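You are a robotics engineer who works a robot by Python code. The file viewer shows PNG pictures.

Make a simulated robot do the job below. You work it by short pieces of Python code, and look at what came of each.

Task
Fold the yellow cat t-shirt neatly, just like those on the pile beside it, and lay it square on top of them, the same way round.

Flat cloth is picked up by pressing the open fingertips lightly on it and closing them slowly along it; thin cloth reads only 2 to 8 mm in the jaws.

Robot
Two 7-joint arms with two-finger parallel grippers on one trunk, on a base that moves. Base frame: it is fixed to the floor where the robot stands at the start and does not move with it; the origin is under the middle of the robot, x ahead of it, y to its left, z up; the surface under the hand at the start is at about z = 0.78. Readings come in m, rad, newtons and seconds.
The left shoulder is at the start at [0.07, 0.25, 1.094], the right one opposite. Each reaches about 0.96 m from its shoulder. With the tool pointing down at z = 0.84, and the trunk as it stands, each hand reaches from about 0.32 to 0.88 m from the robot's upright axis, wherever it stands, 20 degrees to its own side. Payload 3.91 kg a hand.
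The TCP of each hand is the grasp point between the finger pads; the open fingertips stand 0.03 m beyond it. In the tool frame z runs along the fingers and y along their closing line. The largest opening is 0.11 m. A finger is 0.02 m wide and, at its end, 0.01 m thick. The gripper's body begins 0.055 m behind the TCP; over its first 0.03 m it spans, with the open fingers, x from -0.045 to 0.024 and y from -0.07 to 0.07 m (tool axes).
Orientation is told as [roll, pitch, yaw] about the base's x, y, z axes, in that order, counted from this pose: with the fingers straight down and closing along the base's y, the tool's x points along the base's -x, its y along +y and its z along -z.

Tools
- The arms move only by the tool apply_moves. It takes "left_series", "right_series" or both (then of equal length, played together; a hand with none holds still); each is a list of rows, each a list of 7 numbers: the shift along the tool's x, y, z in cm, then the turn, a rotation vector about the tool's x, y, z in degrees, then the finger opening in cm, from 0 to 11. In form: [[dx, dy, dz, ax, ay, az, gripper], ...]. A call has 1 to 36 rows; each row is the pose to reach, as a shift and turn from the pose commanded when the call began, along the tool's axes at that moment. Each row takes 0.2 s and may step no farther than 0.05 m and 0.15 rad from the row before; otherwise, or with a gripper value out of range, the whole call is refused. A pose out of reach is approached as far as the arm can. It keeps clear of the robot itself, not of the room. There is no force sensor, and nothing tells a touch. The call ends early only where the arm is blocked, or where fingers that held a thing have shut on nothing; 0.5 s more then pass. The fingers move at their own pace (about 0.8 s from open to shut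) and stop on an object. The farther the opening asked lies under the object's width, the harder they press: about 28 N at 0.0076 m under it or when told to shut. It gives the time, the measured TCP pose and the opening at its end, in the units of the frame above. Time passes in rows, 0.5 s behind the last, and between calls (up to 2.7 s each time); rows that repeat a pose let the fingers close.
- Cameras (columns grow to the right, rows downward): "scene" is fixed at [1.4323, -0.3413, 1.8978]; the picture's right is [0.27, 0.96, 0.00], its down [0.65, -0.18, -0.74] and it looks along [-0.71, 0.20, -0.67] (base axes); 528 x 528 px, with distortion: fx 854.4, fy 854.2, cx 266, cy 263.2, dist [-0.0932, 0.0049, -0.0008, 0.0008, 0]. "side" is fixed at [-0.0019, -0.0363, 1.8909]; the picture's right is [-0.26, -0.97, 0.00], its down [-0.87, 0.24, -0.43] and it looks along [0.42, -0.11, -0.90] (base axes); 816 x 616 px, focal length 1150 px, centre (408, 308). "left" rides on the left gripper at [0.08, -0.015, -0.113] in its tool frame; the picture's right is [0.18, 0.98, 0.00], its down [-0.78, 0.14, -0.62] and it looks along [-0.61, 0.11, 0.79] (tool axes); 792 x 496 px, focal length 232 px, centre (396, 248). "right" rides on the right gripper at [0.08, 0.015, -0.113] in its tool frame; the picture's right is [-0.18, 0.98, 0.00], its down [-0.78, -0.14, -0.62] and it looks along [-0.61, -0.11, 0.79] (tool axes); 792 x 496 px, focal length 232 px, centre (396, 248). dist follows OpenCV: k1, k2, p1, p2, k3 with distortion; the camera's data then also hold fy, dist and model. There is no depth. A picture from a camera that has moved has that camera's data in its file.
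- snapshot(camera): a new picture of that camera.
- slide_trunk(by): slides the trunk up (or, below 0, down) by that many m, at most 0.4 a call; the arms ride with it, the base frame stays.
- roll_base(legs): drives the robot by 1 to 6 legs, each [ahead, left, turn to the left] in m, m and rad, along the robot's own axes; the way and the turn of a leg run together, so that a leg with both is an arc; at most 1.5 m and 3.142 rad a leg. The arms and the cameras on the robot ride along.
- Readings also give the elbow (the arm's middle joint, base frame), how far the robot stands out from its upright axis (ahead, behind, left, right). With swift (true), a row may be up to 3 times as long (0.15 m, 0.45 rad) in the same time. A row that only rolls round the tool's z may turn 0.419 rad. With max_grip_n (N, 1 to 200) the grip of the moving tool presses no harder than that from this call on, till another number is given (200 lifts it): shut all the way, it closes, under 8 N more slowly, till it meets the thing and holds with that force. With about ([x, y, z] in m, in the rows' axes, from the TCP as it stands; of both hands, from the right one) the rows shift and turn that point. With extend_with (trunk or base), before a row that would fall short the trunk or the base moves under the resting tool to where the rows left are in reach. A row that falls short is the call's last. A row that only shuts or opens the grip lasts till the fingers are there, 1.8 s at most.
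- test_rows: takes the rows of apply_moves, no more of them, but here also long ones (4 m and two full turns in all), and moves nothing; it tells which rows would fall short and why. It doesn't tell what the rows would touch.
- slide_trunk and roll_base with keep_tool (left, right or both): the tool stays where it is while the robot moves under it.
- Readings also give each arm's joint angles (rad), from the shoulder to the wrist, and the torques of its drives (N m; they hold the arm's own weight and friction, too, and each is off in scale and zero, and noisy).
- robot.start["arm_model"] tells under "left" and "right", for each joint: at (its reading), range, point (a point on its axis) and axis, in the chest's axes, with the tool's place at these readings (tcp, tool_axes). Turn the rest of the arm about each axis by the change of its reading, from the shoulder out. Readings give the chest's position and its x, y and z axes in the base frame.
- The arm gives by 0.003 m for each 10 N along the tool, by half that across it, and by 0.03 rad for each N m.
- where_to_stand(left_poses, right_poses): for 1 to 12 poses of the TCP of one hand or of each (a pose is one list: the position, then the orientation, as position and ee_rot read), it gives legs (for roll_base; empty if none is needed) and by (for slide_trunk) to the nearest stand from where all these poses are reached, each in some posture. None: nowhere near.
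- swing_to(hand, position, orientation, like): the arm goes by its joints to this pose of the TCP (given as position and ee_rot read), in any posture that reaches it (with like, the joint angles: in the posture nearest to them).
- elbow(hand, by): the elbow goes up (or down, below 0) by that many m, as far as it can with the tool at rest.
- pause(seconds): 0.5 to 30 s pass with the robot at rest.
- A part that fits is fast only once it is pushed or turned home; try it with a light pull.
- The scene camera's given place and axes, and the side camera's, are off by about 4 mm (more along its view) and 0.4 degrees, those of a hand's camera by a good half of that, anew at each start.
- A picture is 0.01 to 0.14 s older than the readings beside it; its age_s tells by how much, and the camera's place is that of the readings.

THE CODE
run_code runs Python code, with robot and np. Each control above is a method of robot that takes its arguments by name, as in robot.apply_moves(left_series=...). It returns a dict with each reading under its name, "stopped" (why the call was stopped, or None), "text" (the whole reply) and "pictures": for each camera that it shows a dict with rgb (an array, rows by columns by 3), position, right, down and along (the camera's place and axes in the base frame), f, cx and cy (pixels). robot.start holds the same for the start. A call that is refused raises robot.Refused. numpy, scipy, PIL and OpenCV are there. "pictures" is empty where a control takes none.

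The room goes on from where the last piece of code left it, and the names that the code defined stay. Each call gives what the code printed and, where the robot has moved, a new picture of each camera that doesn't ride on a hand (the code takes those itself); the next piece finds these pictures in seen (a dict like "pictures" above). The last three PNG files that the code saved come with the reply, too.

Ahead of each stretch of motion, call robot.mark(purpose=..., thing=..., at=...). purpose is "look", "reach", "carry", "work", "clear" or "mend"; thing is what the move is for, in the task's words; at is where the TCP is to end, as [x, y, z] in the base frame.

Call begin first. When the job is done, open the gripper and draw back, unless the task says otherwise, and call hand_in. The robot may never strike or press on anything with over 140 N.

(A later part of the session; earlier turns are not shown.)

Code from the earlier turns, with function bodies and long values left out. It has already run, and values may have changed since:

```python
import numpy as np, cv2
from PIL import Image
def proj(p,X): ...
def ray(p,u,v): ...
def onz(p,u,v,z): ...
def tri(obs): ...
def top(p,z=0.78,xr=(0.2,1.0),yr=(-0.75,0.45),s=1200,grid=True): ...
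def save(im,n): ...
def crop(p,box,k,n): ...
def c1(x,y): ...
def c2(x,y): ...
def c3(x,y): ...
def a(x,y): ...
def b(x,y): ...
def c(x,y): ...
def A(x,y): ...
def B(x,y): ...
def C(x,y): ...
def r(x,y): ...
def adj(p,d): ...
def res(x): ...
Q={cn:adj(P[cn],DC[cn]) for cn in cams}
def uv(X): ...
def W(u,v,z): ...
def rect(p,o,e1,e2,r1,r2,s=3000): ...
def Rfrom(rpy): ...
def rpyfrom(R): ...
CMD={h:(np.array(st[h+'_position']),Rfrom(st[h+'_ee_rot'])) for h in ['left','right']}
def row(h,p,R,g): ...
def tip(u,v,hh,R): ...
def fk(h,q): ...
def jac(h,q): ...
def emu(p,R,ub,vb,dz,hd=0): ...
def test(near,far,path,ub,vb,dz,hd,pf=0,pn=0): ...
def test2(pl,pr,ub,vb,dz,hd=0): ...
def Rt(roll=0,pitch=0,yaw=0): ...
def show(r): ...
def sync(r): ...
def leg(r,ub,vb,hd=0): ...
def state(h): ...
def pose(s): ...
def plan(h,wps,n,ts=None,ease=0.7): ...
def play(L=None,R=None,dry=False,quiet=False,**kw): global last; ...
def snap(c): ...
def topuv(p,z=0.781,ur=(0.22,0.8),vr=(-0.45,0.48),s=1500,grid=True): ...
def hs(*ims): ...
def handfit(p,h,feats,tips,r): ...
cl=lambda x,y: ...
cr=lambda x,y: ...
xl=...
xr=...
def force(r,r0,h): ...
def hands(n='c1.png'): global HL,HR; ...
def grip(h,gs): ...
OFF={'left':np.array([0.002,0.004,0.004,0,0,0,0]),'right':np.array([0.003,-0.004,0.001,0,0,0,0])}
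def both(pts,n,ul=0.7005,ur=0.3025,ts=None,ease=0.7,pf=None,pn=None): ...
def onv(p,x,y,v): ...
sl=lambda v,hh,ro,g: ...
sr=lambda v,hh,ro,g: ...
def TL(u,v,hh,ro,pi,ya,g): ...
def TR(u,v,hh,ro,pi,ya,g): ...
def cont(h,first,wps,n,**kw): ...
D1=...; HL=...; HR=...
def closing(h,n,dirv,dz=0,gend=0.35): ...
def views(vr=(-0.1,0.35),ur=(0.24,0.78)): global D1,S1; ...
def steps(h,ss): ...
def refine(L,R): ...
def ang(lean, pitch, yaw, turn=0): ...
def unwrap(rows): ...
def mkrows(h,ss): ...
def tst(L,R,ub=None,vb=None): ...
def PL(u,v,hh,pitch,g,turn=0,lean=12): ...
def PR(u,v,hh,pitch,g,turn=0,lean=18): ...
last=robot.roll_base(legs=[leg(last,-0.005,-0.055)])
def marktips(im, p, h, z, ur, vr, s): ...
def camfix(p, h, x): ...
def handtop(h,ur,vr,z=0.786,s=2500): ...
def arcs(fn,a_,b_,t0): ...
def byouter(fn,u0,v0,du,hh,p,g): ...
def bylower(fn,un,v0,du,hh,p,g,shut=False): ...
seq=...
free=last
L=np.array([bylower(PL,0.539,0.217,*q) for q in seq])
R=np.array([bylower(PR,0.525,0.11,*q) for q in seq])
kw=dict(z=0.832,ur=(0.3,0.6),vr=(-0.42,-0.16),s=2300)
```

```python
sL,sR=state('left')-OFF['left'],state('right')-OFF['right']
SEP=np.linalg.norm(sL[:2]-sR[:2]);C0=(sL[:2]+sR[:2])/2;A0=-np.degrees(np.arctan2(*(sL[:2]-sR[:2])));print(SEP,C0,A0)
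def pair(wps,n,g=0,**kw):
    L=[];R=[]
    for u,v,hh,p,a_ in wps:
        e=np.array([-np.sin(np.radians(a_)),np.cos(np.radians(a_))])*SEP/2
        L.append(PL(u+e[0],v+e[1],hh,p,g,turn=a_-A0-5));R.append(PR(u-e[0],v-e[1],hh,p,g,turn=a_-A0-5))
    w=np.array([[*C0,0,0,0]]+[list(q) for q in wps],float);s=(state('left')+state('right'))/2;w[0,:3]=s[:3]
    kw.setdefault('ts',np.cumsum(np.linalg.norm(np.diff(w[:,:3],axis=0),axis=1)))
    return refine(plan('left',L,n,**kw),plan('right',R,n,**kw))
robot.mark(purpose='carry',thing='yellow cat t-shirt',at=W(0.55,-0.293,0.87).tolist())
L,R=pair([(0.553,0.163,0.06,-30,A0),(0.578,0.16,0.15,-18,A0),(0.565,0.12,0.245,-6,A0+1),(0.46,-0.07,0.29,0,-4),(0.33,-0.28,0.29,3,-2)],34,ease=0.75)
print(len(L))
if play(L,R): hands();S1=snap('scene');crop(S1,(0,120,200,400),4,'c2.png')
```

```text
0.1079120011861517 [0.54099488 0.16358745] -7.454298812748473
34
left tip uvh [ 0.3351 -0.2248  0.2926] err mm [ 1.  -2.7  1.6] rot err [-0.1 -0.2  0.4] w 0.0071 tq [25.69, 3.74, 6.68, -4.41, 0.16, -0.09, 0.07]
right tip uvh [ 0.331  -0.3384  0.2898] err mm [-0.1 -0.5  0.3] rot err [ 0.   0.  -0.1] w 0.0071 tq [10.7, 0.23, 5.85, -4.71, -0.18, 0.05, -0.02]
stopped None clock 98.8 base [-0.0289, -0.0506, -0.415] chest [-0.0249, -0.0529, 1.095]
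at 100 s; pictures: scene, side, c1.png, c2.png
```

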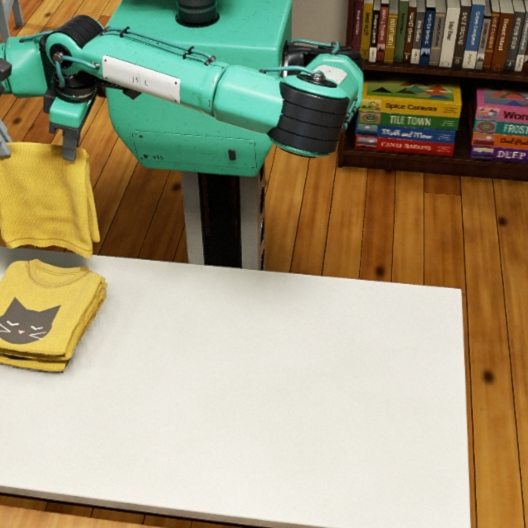

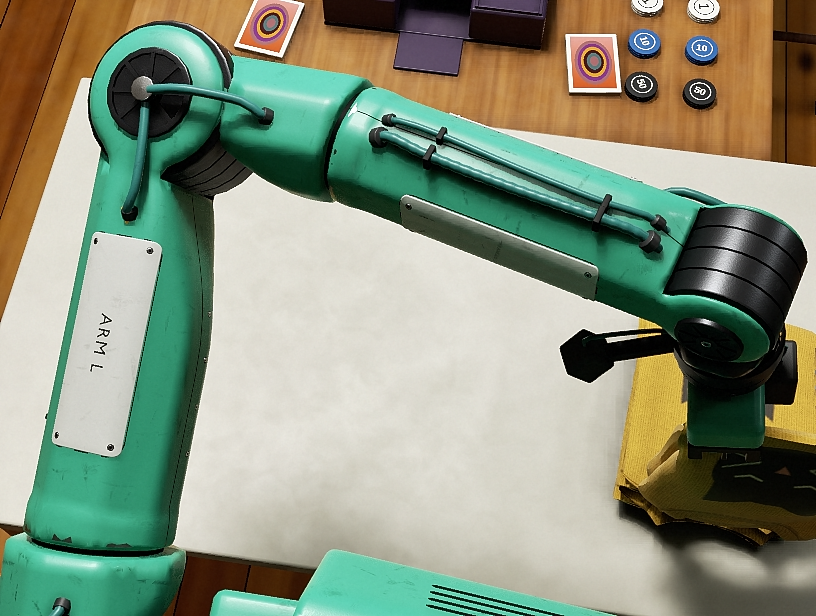

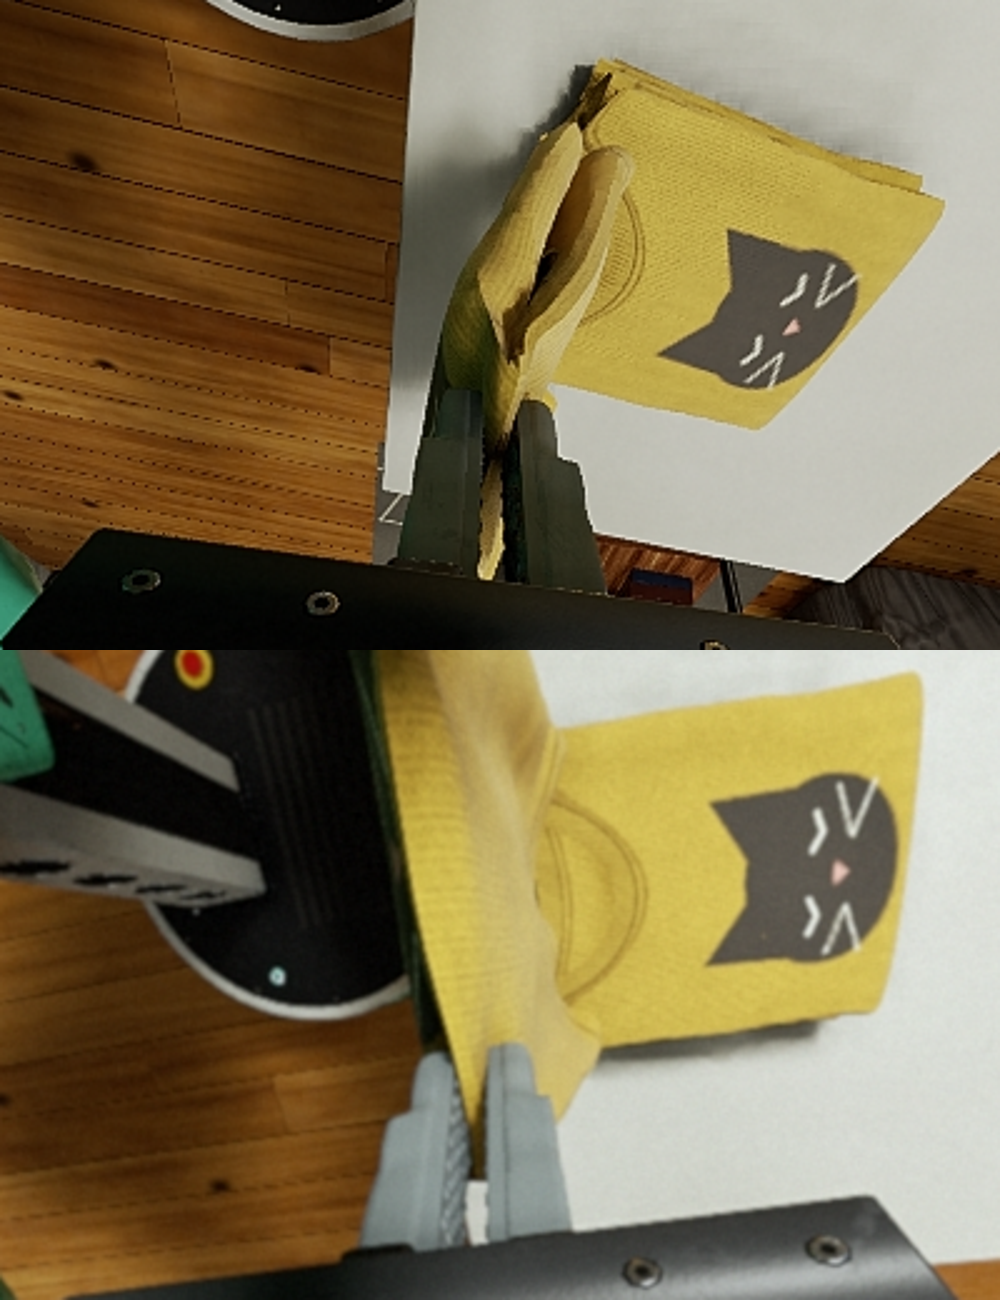

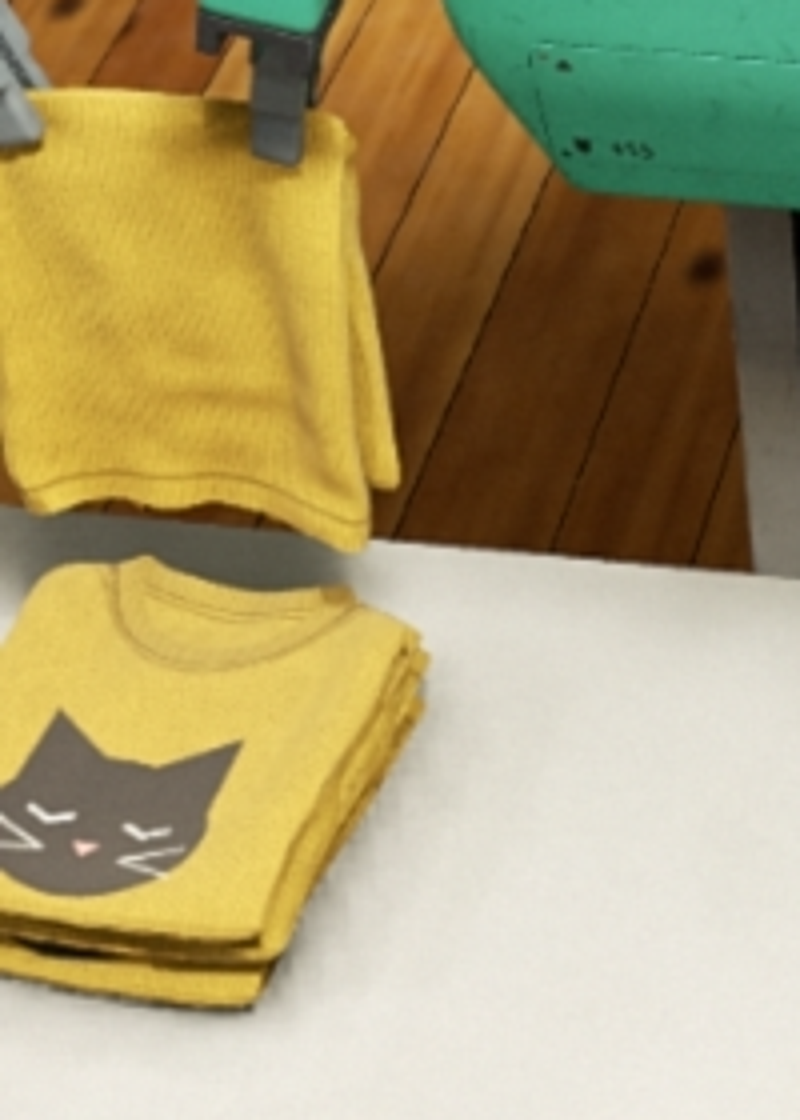

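```python
HLc=camfix(HL,'left',xl);HRc=camfix(HR,'right',xr)
for n,s_,l_ in [('hem',(362,548),(612,149)),('shoulder',(398,487),(575,124)),('pile corner',(258,935),(944,202)),('pile nose',(85,848),(793,327)),('pile ear',(243,741),(728,229))]:
    X,e=tri([(S1,s_[0]/4-.5,120+s_[1]/4-.5),(HLc,200+l_[0]/2.5-.5,40+l_[1]/2.5-.5)]);print(n,uv(X)-[0,0,0.78],e)
print('pile nose by hands',uv(onz(HLc,200+793/2.5-.5,40+327/2.5-.5,0.833)),uv(onz(HRc,200+840/2.5-.5,40+(872-650)/2.5-.5,0.833)))
print('hem right',[uv(onv(S1,25/4,120+510/4,v)) for v in (-0.35,-0.36,-0.37)])
```

```text
hem [ 0.3724 -0.2055  0.1043] [array([0.4, 0.1]), array([-0.1,  0.7])]
shoulder [ 0.3508 -0.1936  0.1235] [array([-0.2, -0.1]), array([ 0.1, -0.5])]
pile corner [ 0.5627 -0.2022  0.058 ] [array([-0.3, -0.1]), array([ 0.2, -0.5])]
pile nose [ 0.5275 -0.289   0.06  ] [array([0.4, 0.2]), array([-0.2,  0.4])]
pile ear [ 0.457  -0.2411  0.0615] [array([0.3, 0.1]), array([-0.1,  0.3])]
pile nose by hands [ 0.5312 -0.2916  0.833 ] [ 0.5218 -0.294   0.833 ]
hem right [array([ 0.3964, -0.35  ,  0.9096]), array([ 0.3791, -0.36  ,  0.8934]), array([ 0.3619, -0.37  ,  0.8772])]
at 100 s; pictures: none, as the robot has not moved
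```

```python
L,R=pair([(0.318,-0.28,0.247,26,-2)],7,ease=0.6)
def ends():
    global S1
    hands();S1=snap('scene');D1=snap('side')
    a_=np.array(Image.fromarray(S1['rgb']).crop((0,150,180,390)).resize((720,960),Image.BICUBIC));b_=np.array(Image.fromarray(D1['rgb']).crop((576,280,816,600)).resize((720,960),Image.BICUBIC))
    save(hs(a_,b_),'c2.png')
if play(L,R): ends()
```

```text
left tip uvh [ 0.3232 -0.2254  0.2498] err mm [ 1.3 -3.1  1.8] rot err [-0.1  0.1  0.5] w 0.007 tq [29.1, 0.9, 7.87, -1.92, 0.65, -0.06, 0.06]
right tip uvh [ 0.3191 -0.3391  0.2475] err mm [-0.1 -1.2  1.1] rot err [-0.2 -0.2 -0.1] w 0.007 tq [13.01, 2.16, 7.94, -2.56, 0.26, 0.12, 0.03]
stopped None clock 102.0 base [-0.0289, -0.0506, -0.415] chest [-0.0245, -0.053, 1.0949]
at 104 s; pictures: scene, side, c1.png, c2.png
```

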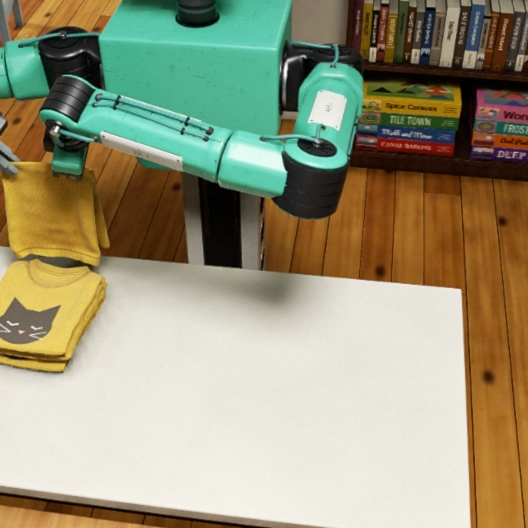

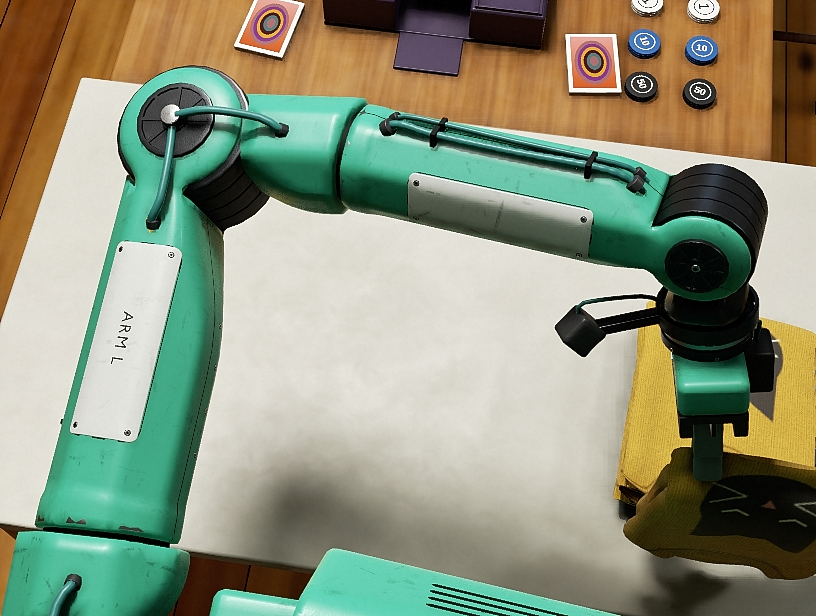

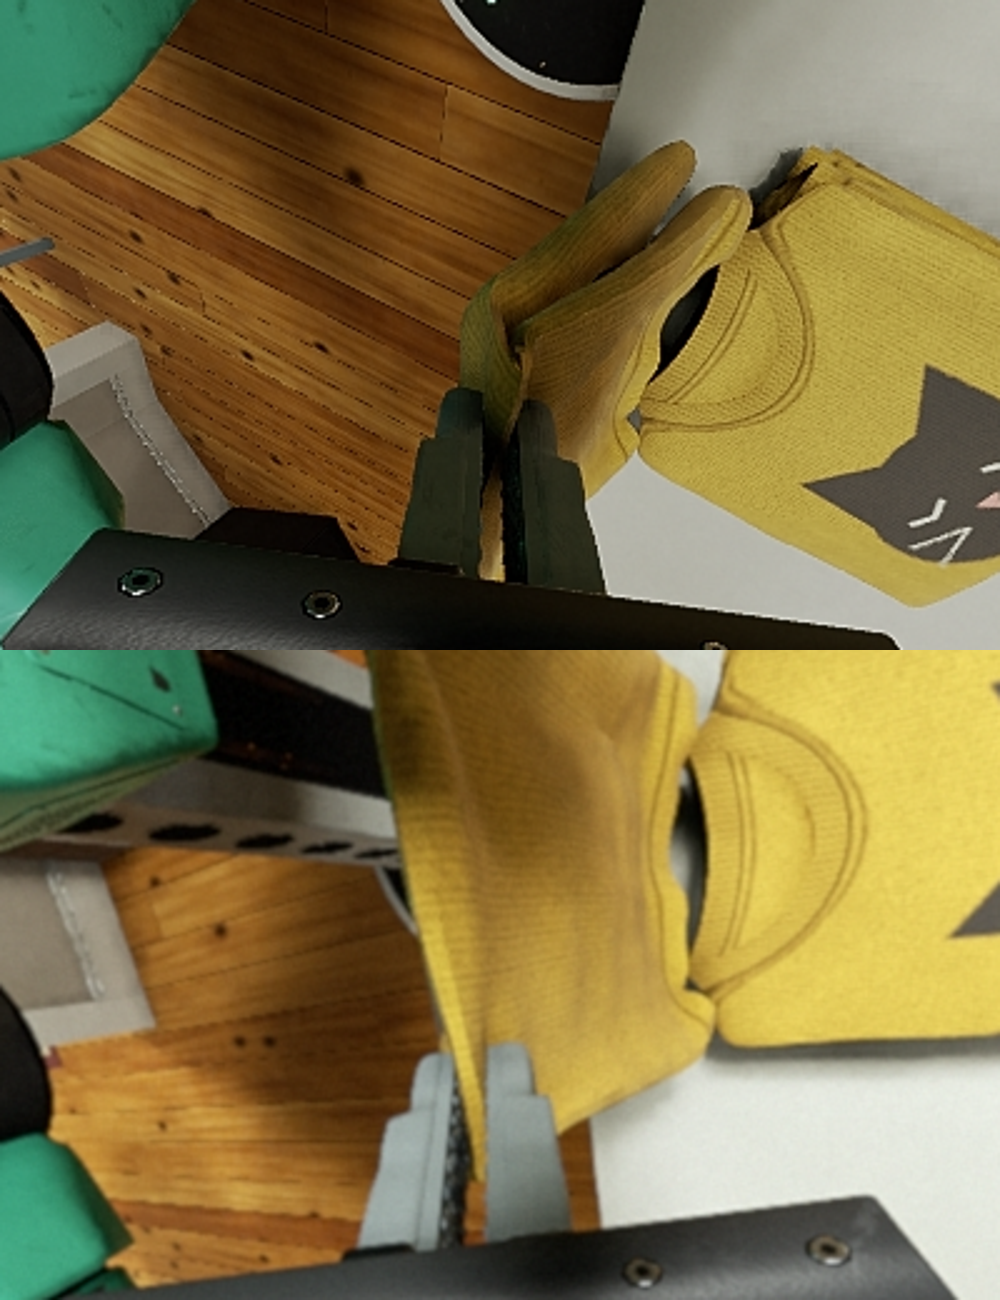

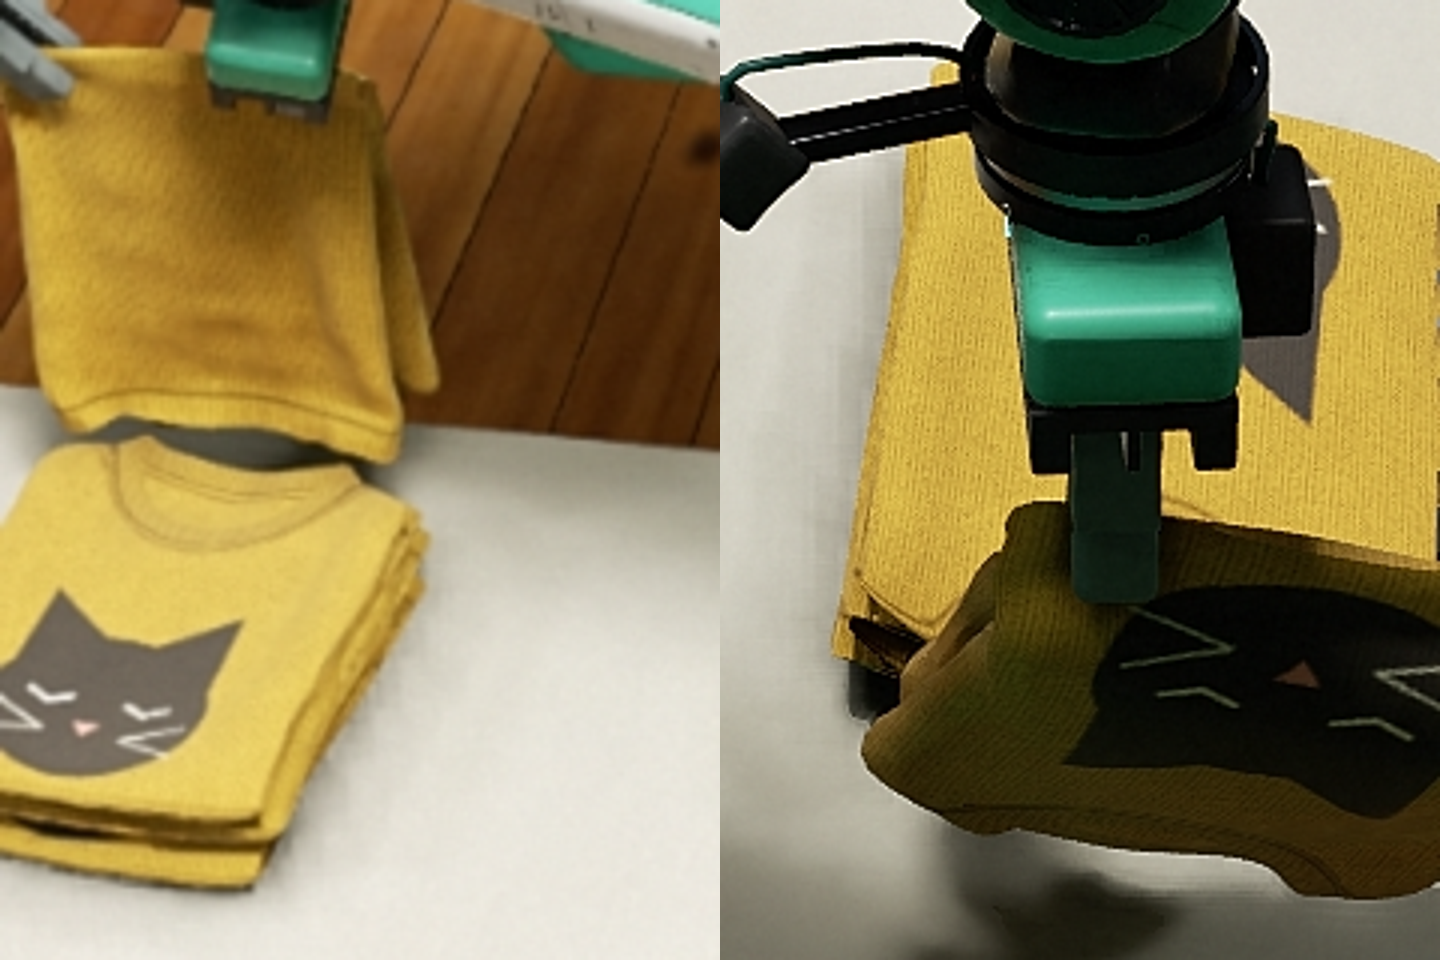

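```python
L,R=pair([(0.345,-0.281,0.238,28,-2),(0.385,-0.283,0.221,30,-2),(0.43,-0.285,0.184,32,-2)],10,ease=0.5)
if play(L,R): ends()
```

```text
left tip uvh [ 0.4349 -0.2273  0.1866] err mm [ 1.  -0.1  1.5] rot err [-0.1  0.2  0.4] w 0.007 tq [33.18, -0.18, 7.7, -0.25, 0.65, -0.12, 0.1]
right tip uvh [ 0.4308 -0.3414  0.1847] err mm [-0.4  1.5  1.2] rot err [ 0.  -0.1 -0. ] w 0.007 tq [18.64, 3.48, 8.87, -0.78, 0.33, 0.17, 0.01]
stopped None clock 106.7 base [-0.0289, -0.0506, -0.415] chest [-0.0234, -0.0532, 1.095]
at 107 s; pictures: scene, side, c1.png, c2.png
```

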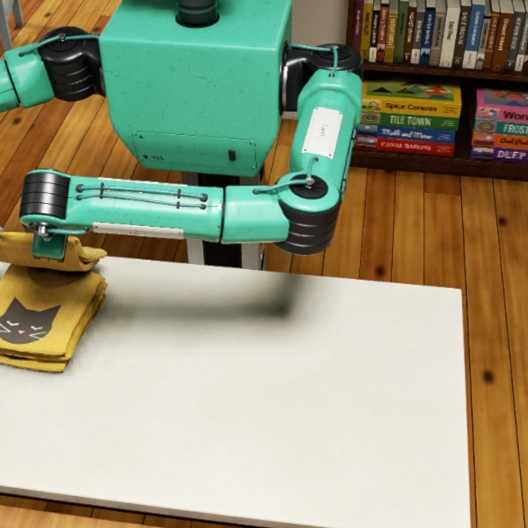

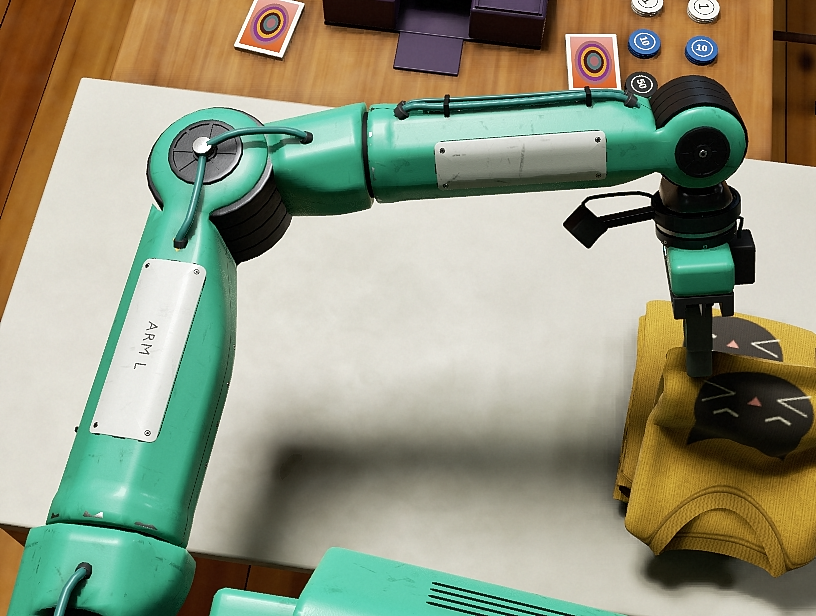

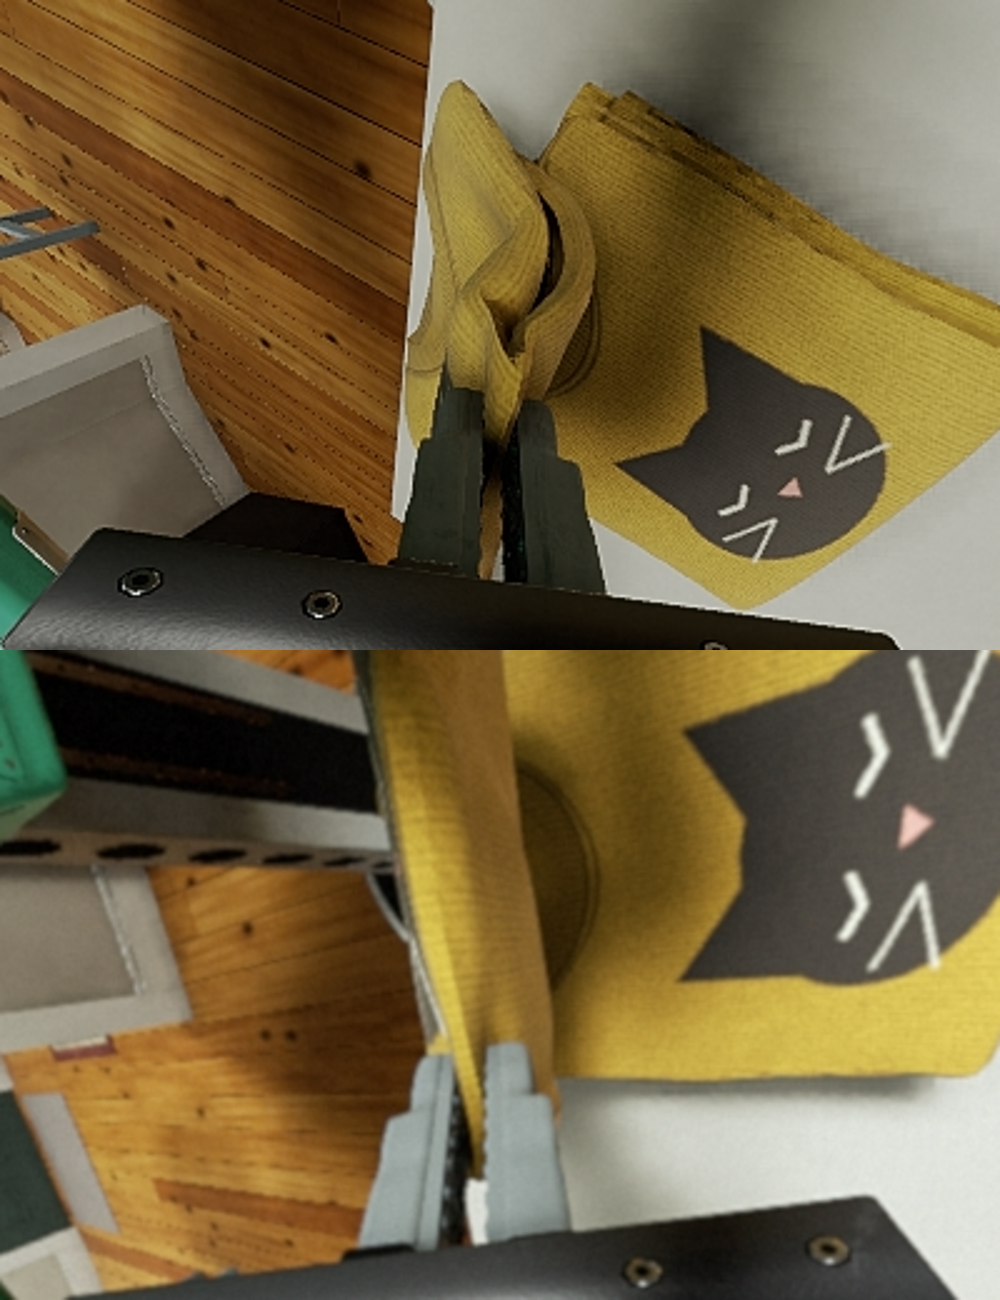

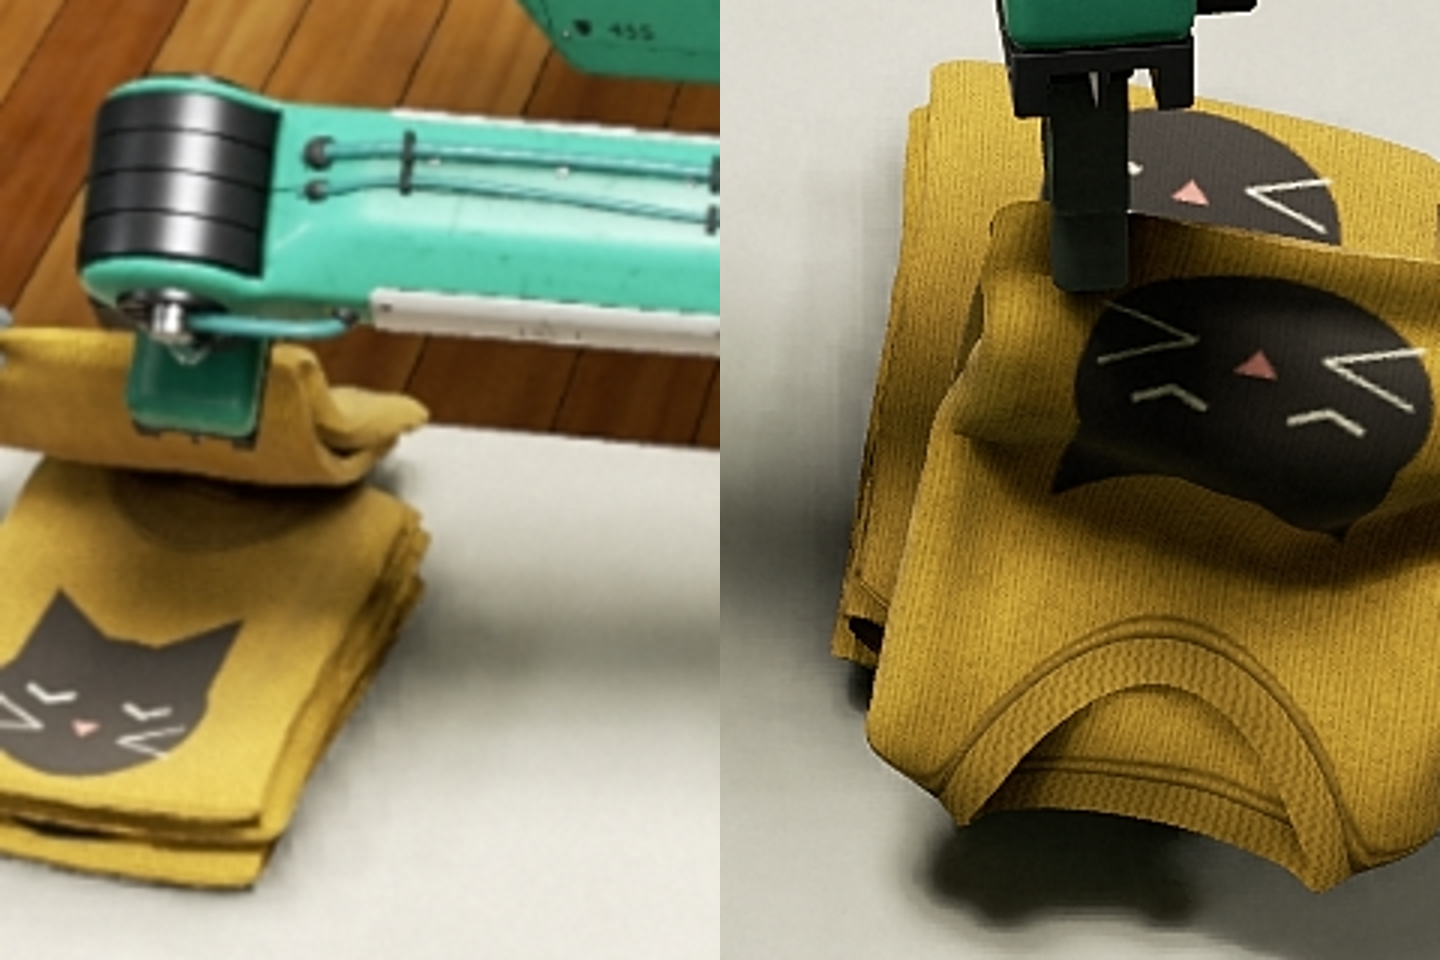

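```python
L,R=pair([(0.478,-0.288,0.158,35,-2),(0.515,-0.291,0.118,37,-2),(0.535,-0.292,0.088,38,-2)],11,ease=0.5)
def pileviews(z=0.848):
    global S1,D1
    S1=snap('scene');D1=snap('side');kw=dict(z=z,ur=(0.28,0.62),vr=(-0.42,-0.14),s=2600)
    save(hs(topuv(D1,**kw),topuv(S1,**kw)),'c3.png')
if play(L,R): ends();pileviews()
```

```text
left tip uvh [ 0.5403 -0.2338  0.0908] err mm [1.3 0.5 1.9] rot err [-0.3 -0.3  0.4] w 0.007 tq [37.56, -0.94, 5.86, 1.54, 0.56, -0.11, 0.15]
right tip uvh [ 0.5357 -0.3488  0.0883] err mm [-0.4  1.1  0.8] rot err [ 0.   0.1 -0.1] w 0.007 tq [23.55, 2.68, 9.41, 0.12, 0.24, 0.17, 0.01]
stopped None clock 109.4 base [-0.0289, -0.0506, -0.415] chest [-0.0231, -0.0536, 1.0943]
at 109 s; pictures: scene, side, c1.png, c2.png, c3.png
```

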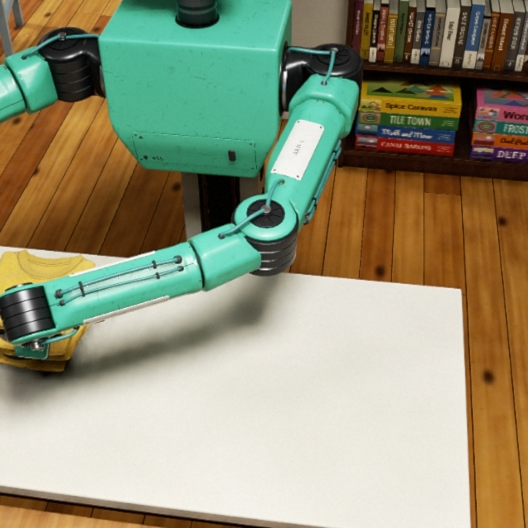

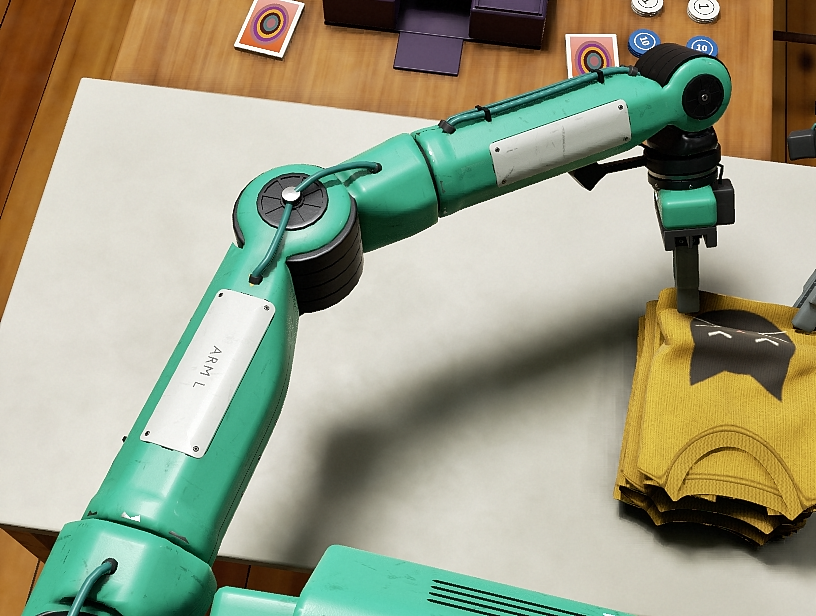

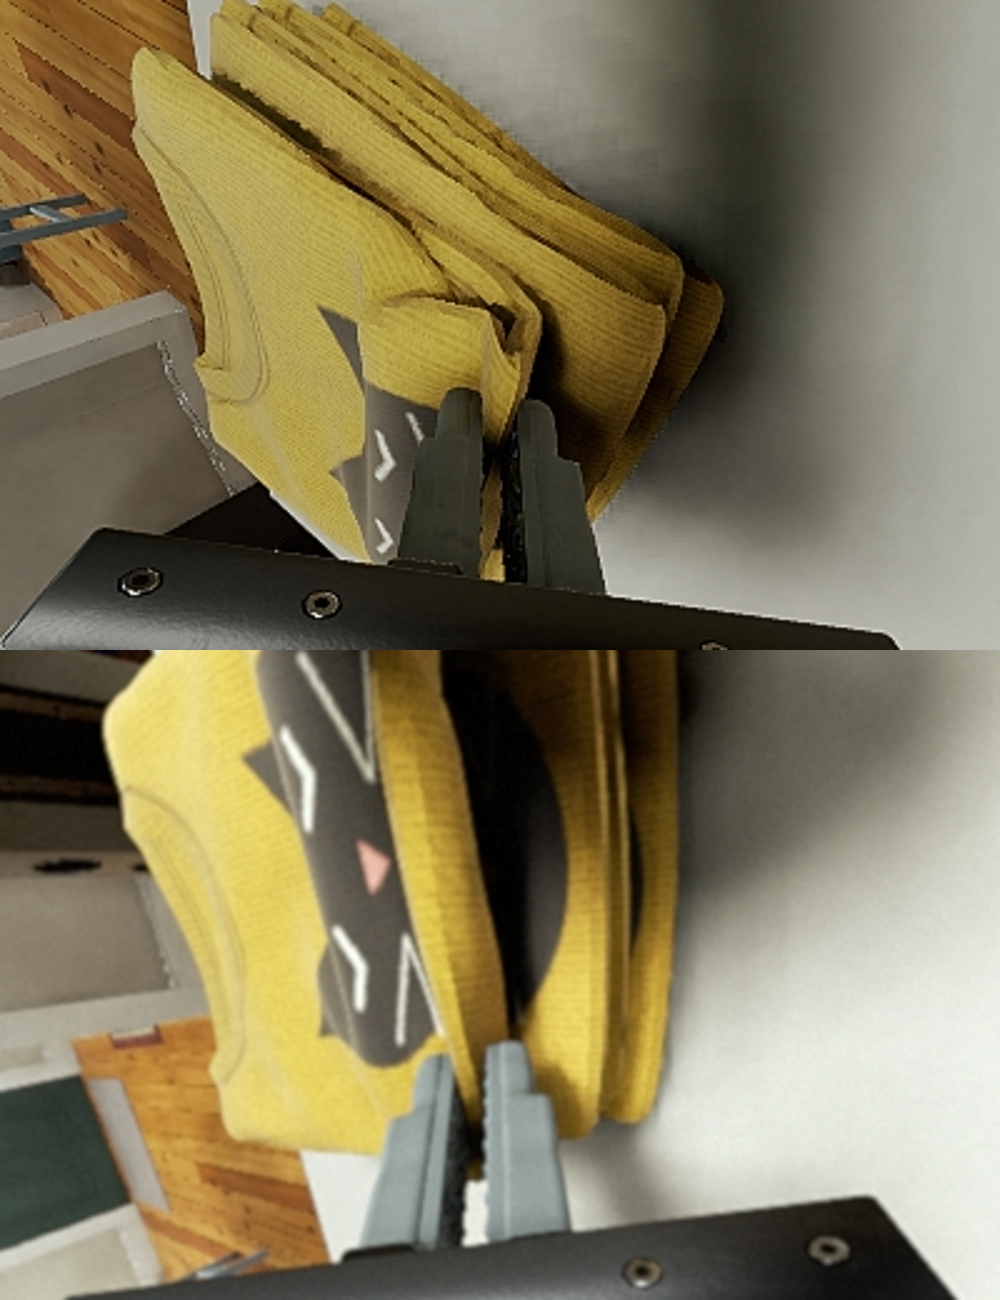

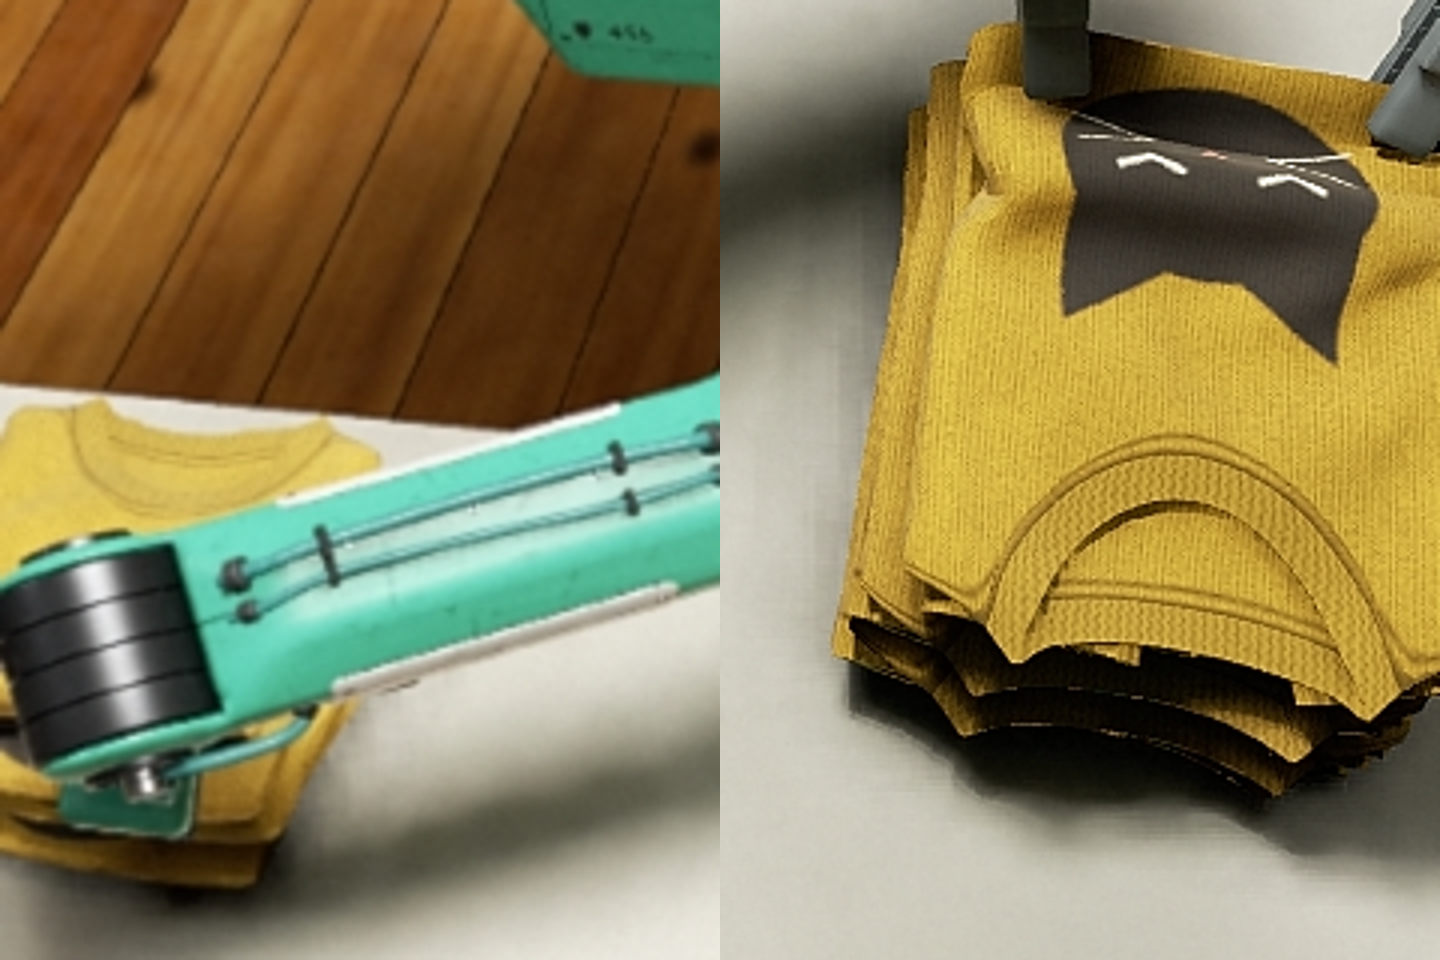

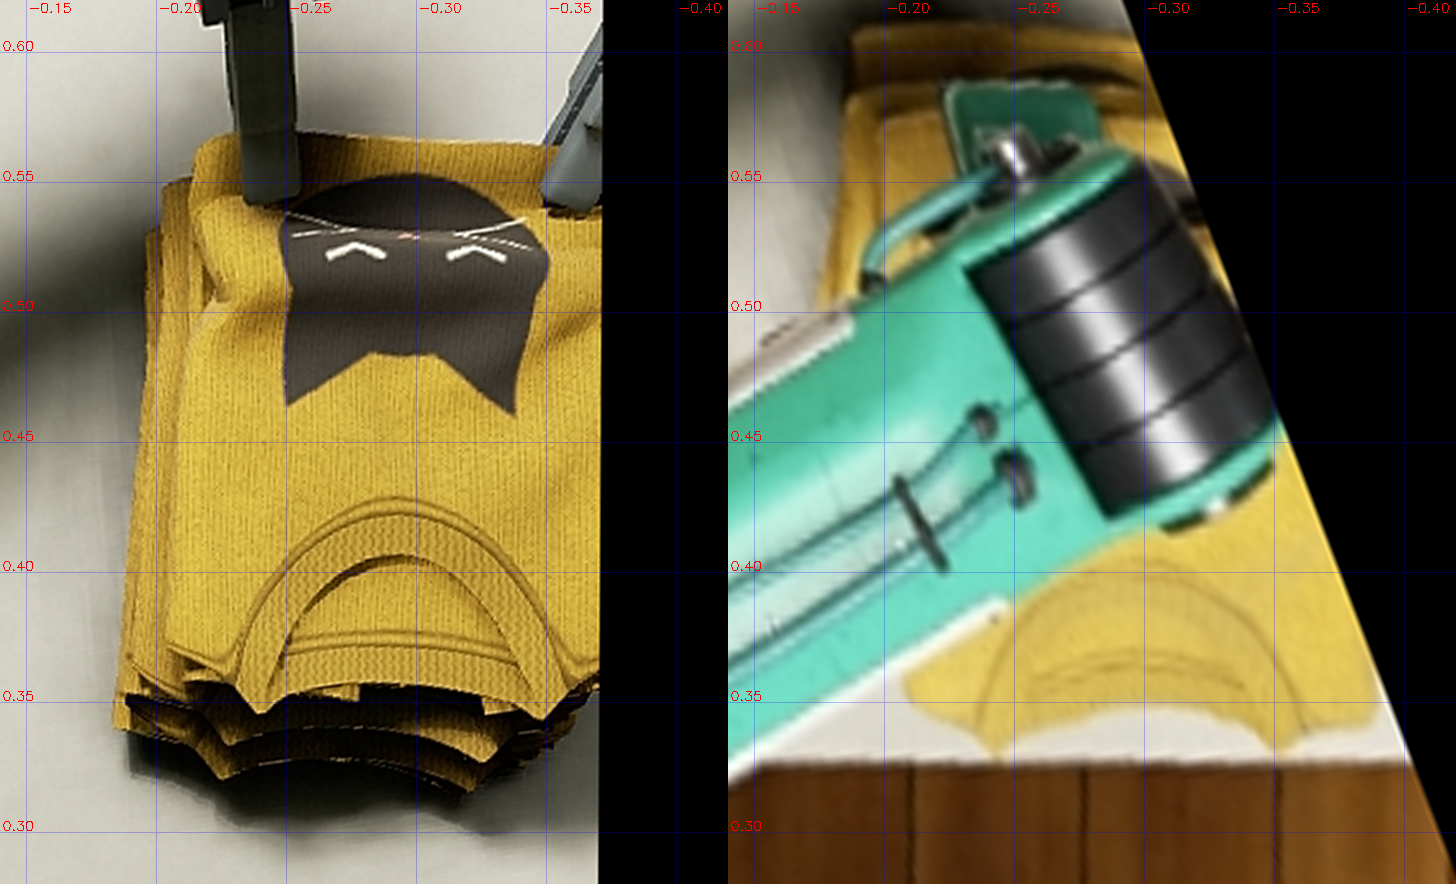

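```python
L,R=pair([(0.541,-0.2905,0.078,40,-4),(0.545,-0.2895,0.067,42,-5)],6,ease=0.5)
if play(L,R): ends();pileviews(0.856)
```

```text
left tip uvh [ 0.5523 -0.232   0.0717] err mm [0.7 0.  3.5] rot err [-0.1  0.5  0.4] w 0.0077 tq [34.05, -0.93, 3.17, 0.52, -0.41, 0.04, 0.01]
right tip uvh [ 0.5433 -0.3468  0.0711] err mm [0.2 0.5 4.5] rot err [0.1 0.4 0.2] w 0.0078 tq [19.57, 1.25, 6.58, -0.46, -0.54, -0.49, -0.1]
stopped None clock 111.0 base [-0.0289, -0.0506, -0.415] chest [-0.0241, -0.0528, 1.0945]
at 111 s; pictures: scene, side, c1.png, c2.png, c3.png
```

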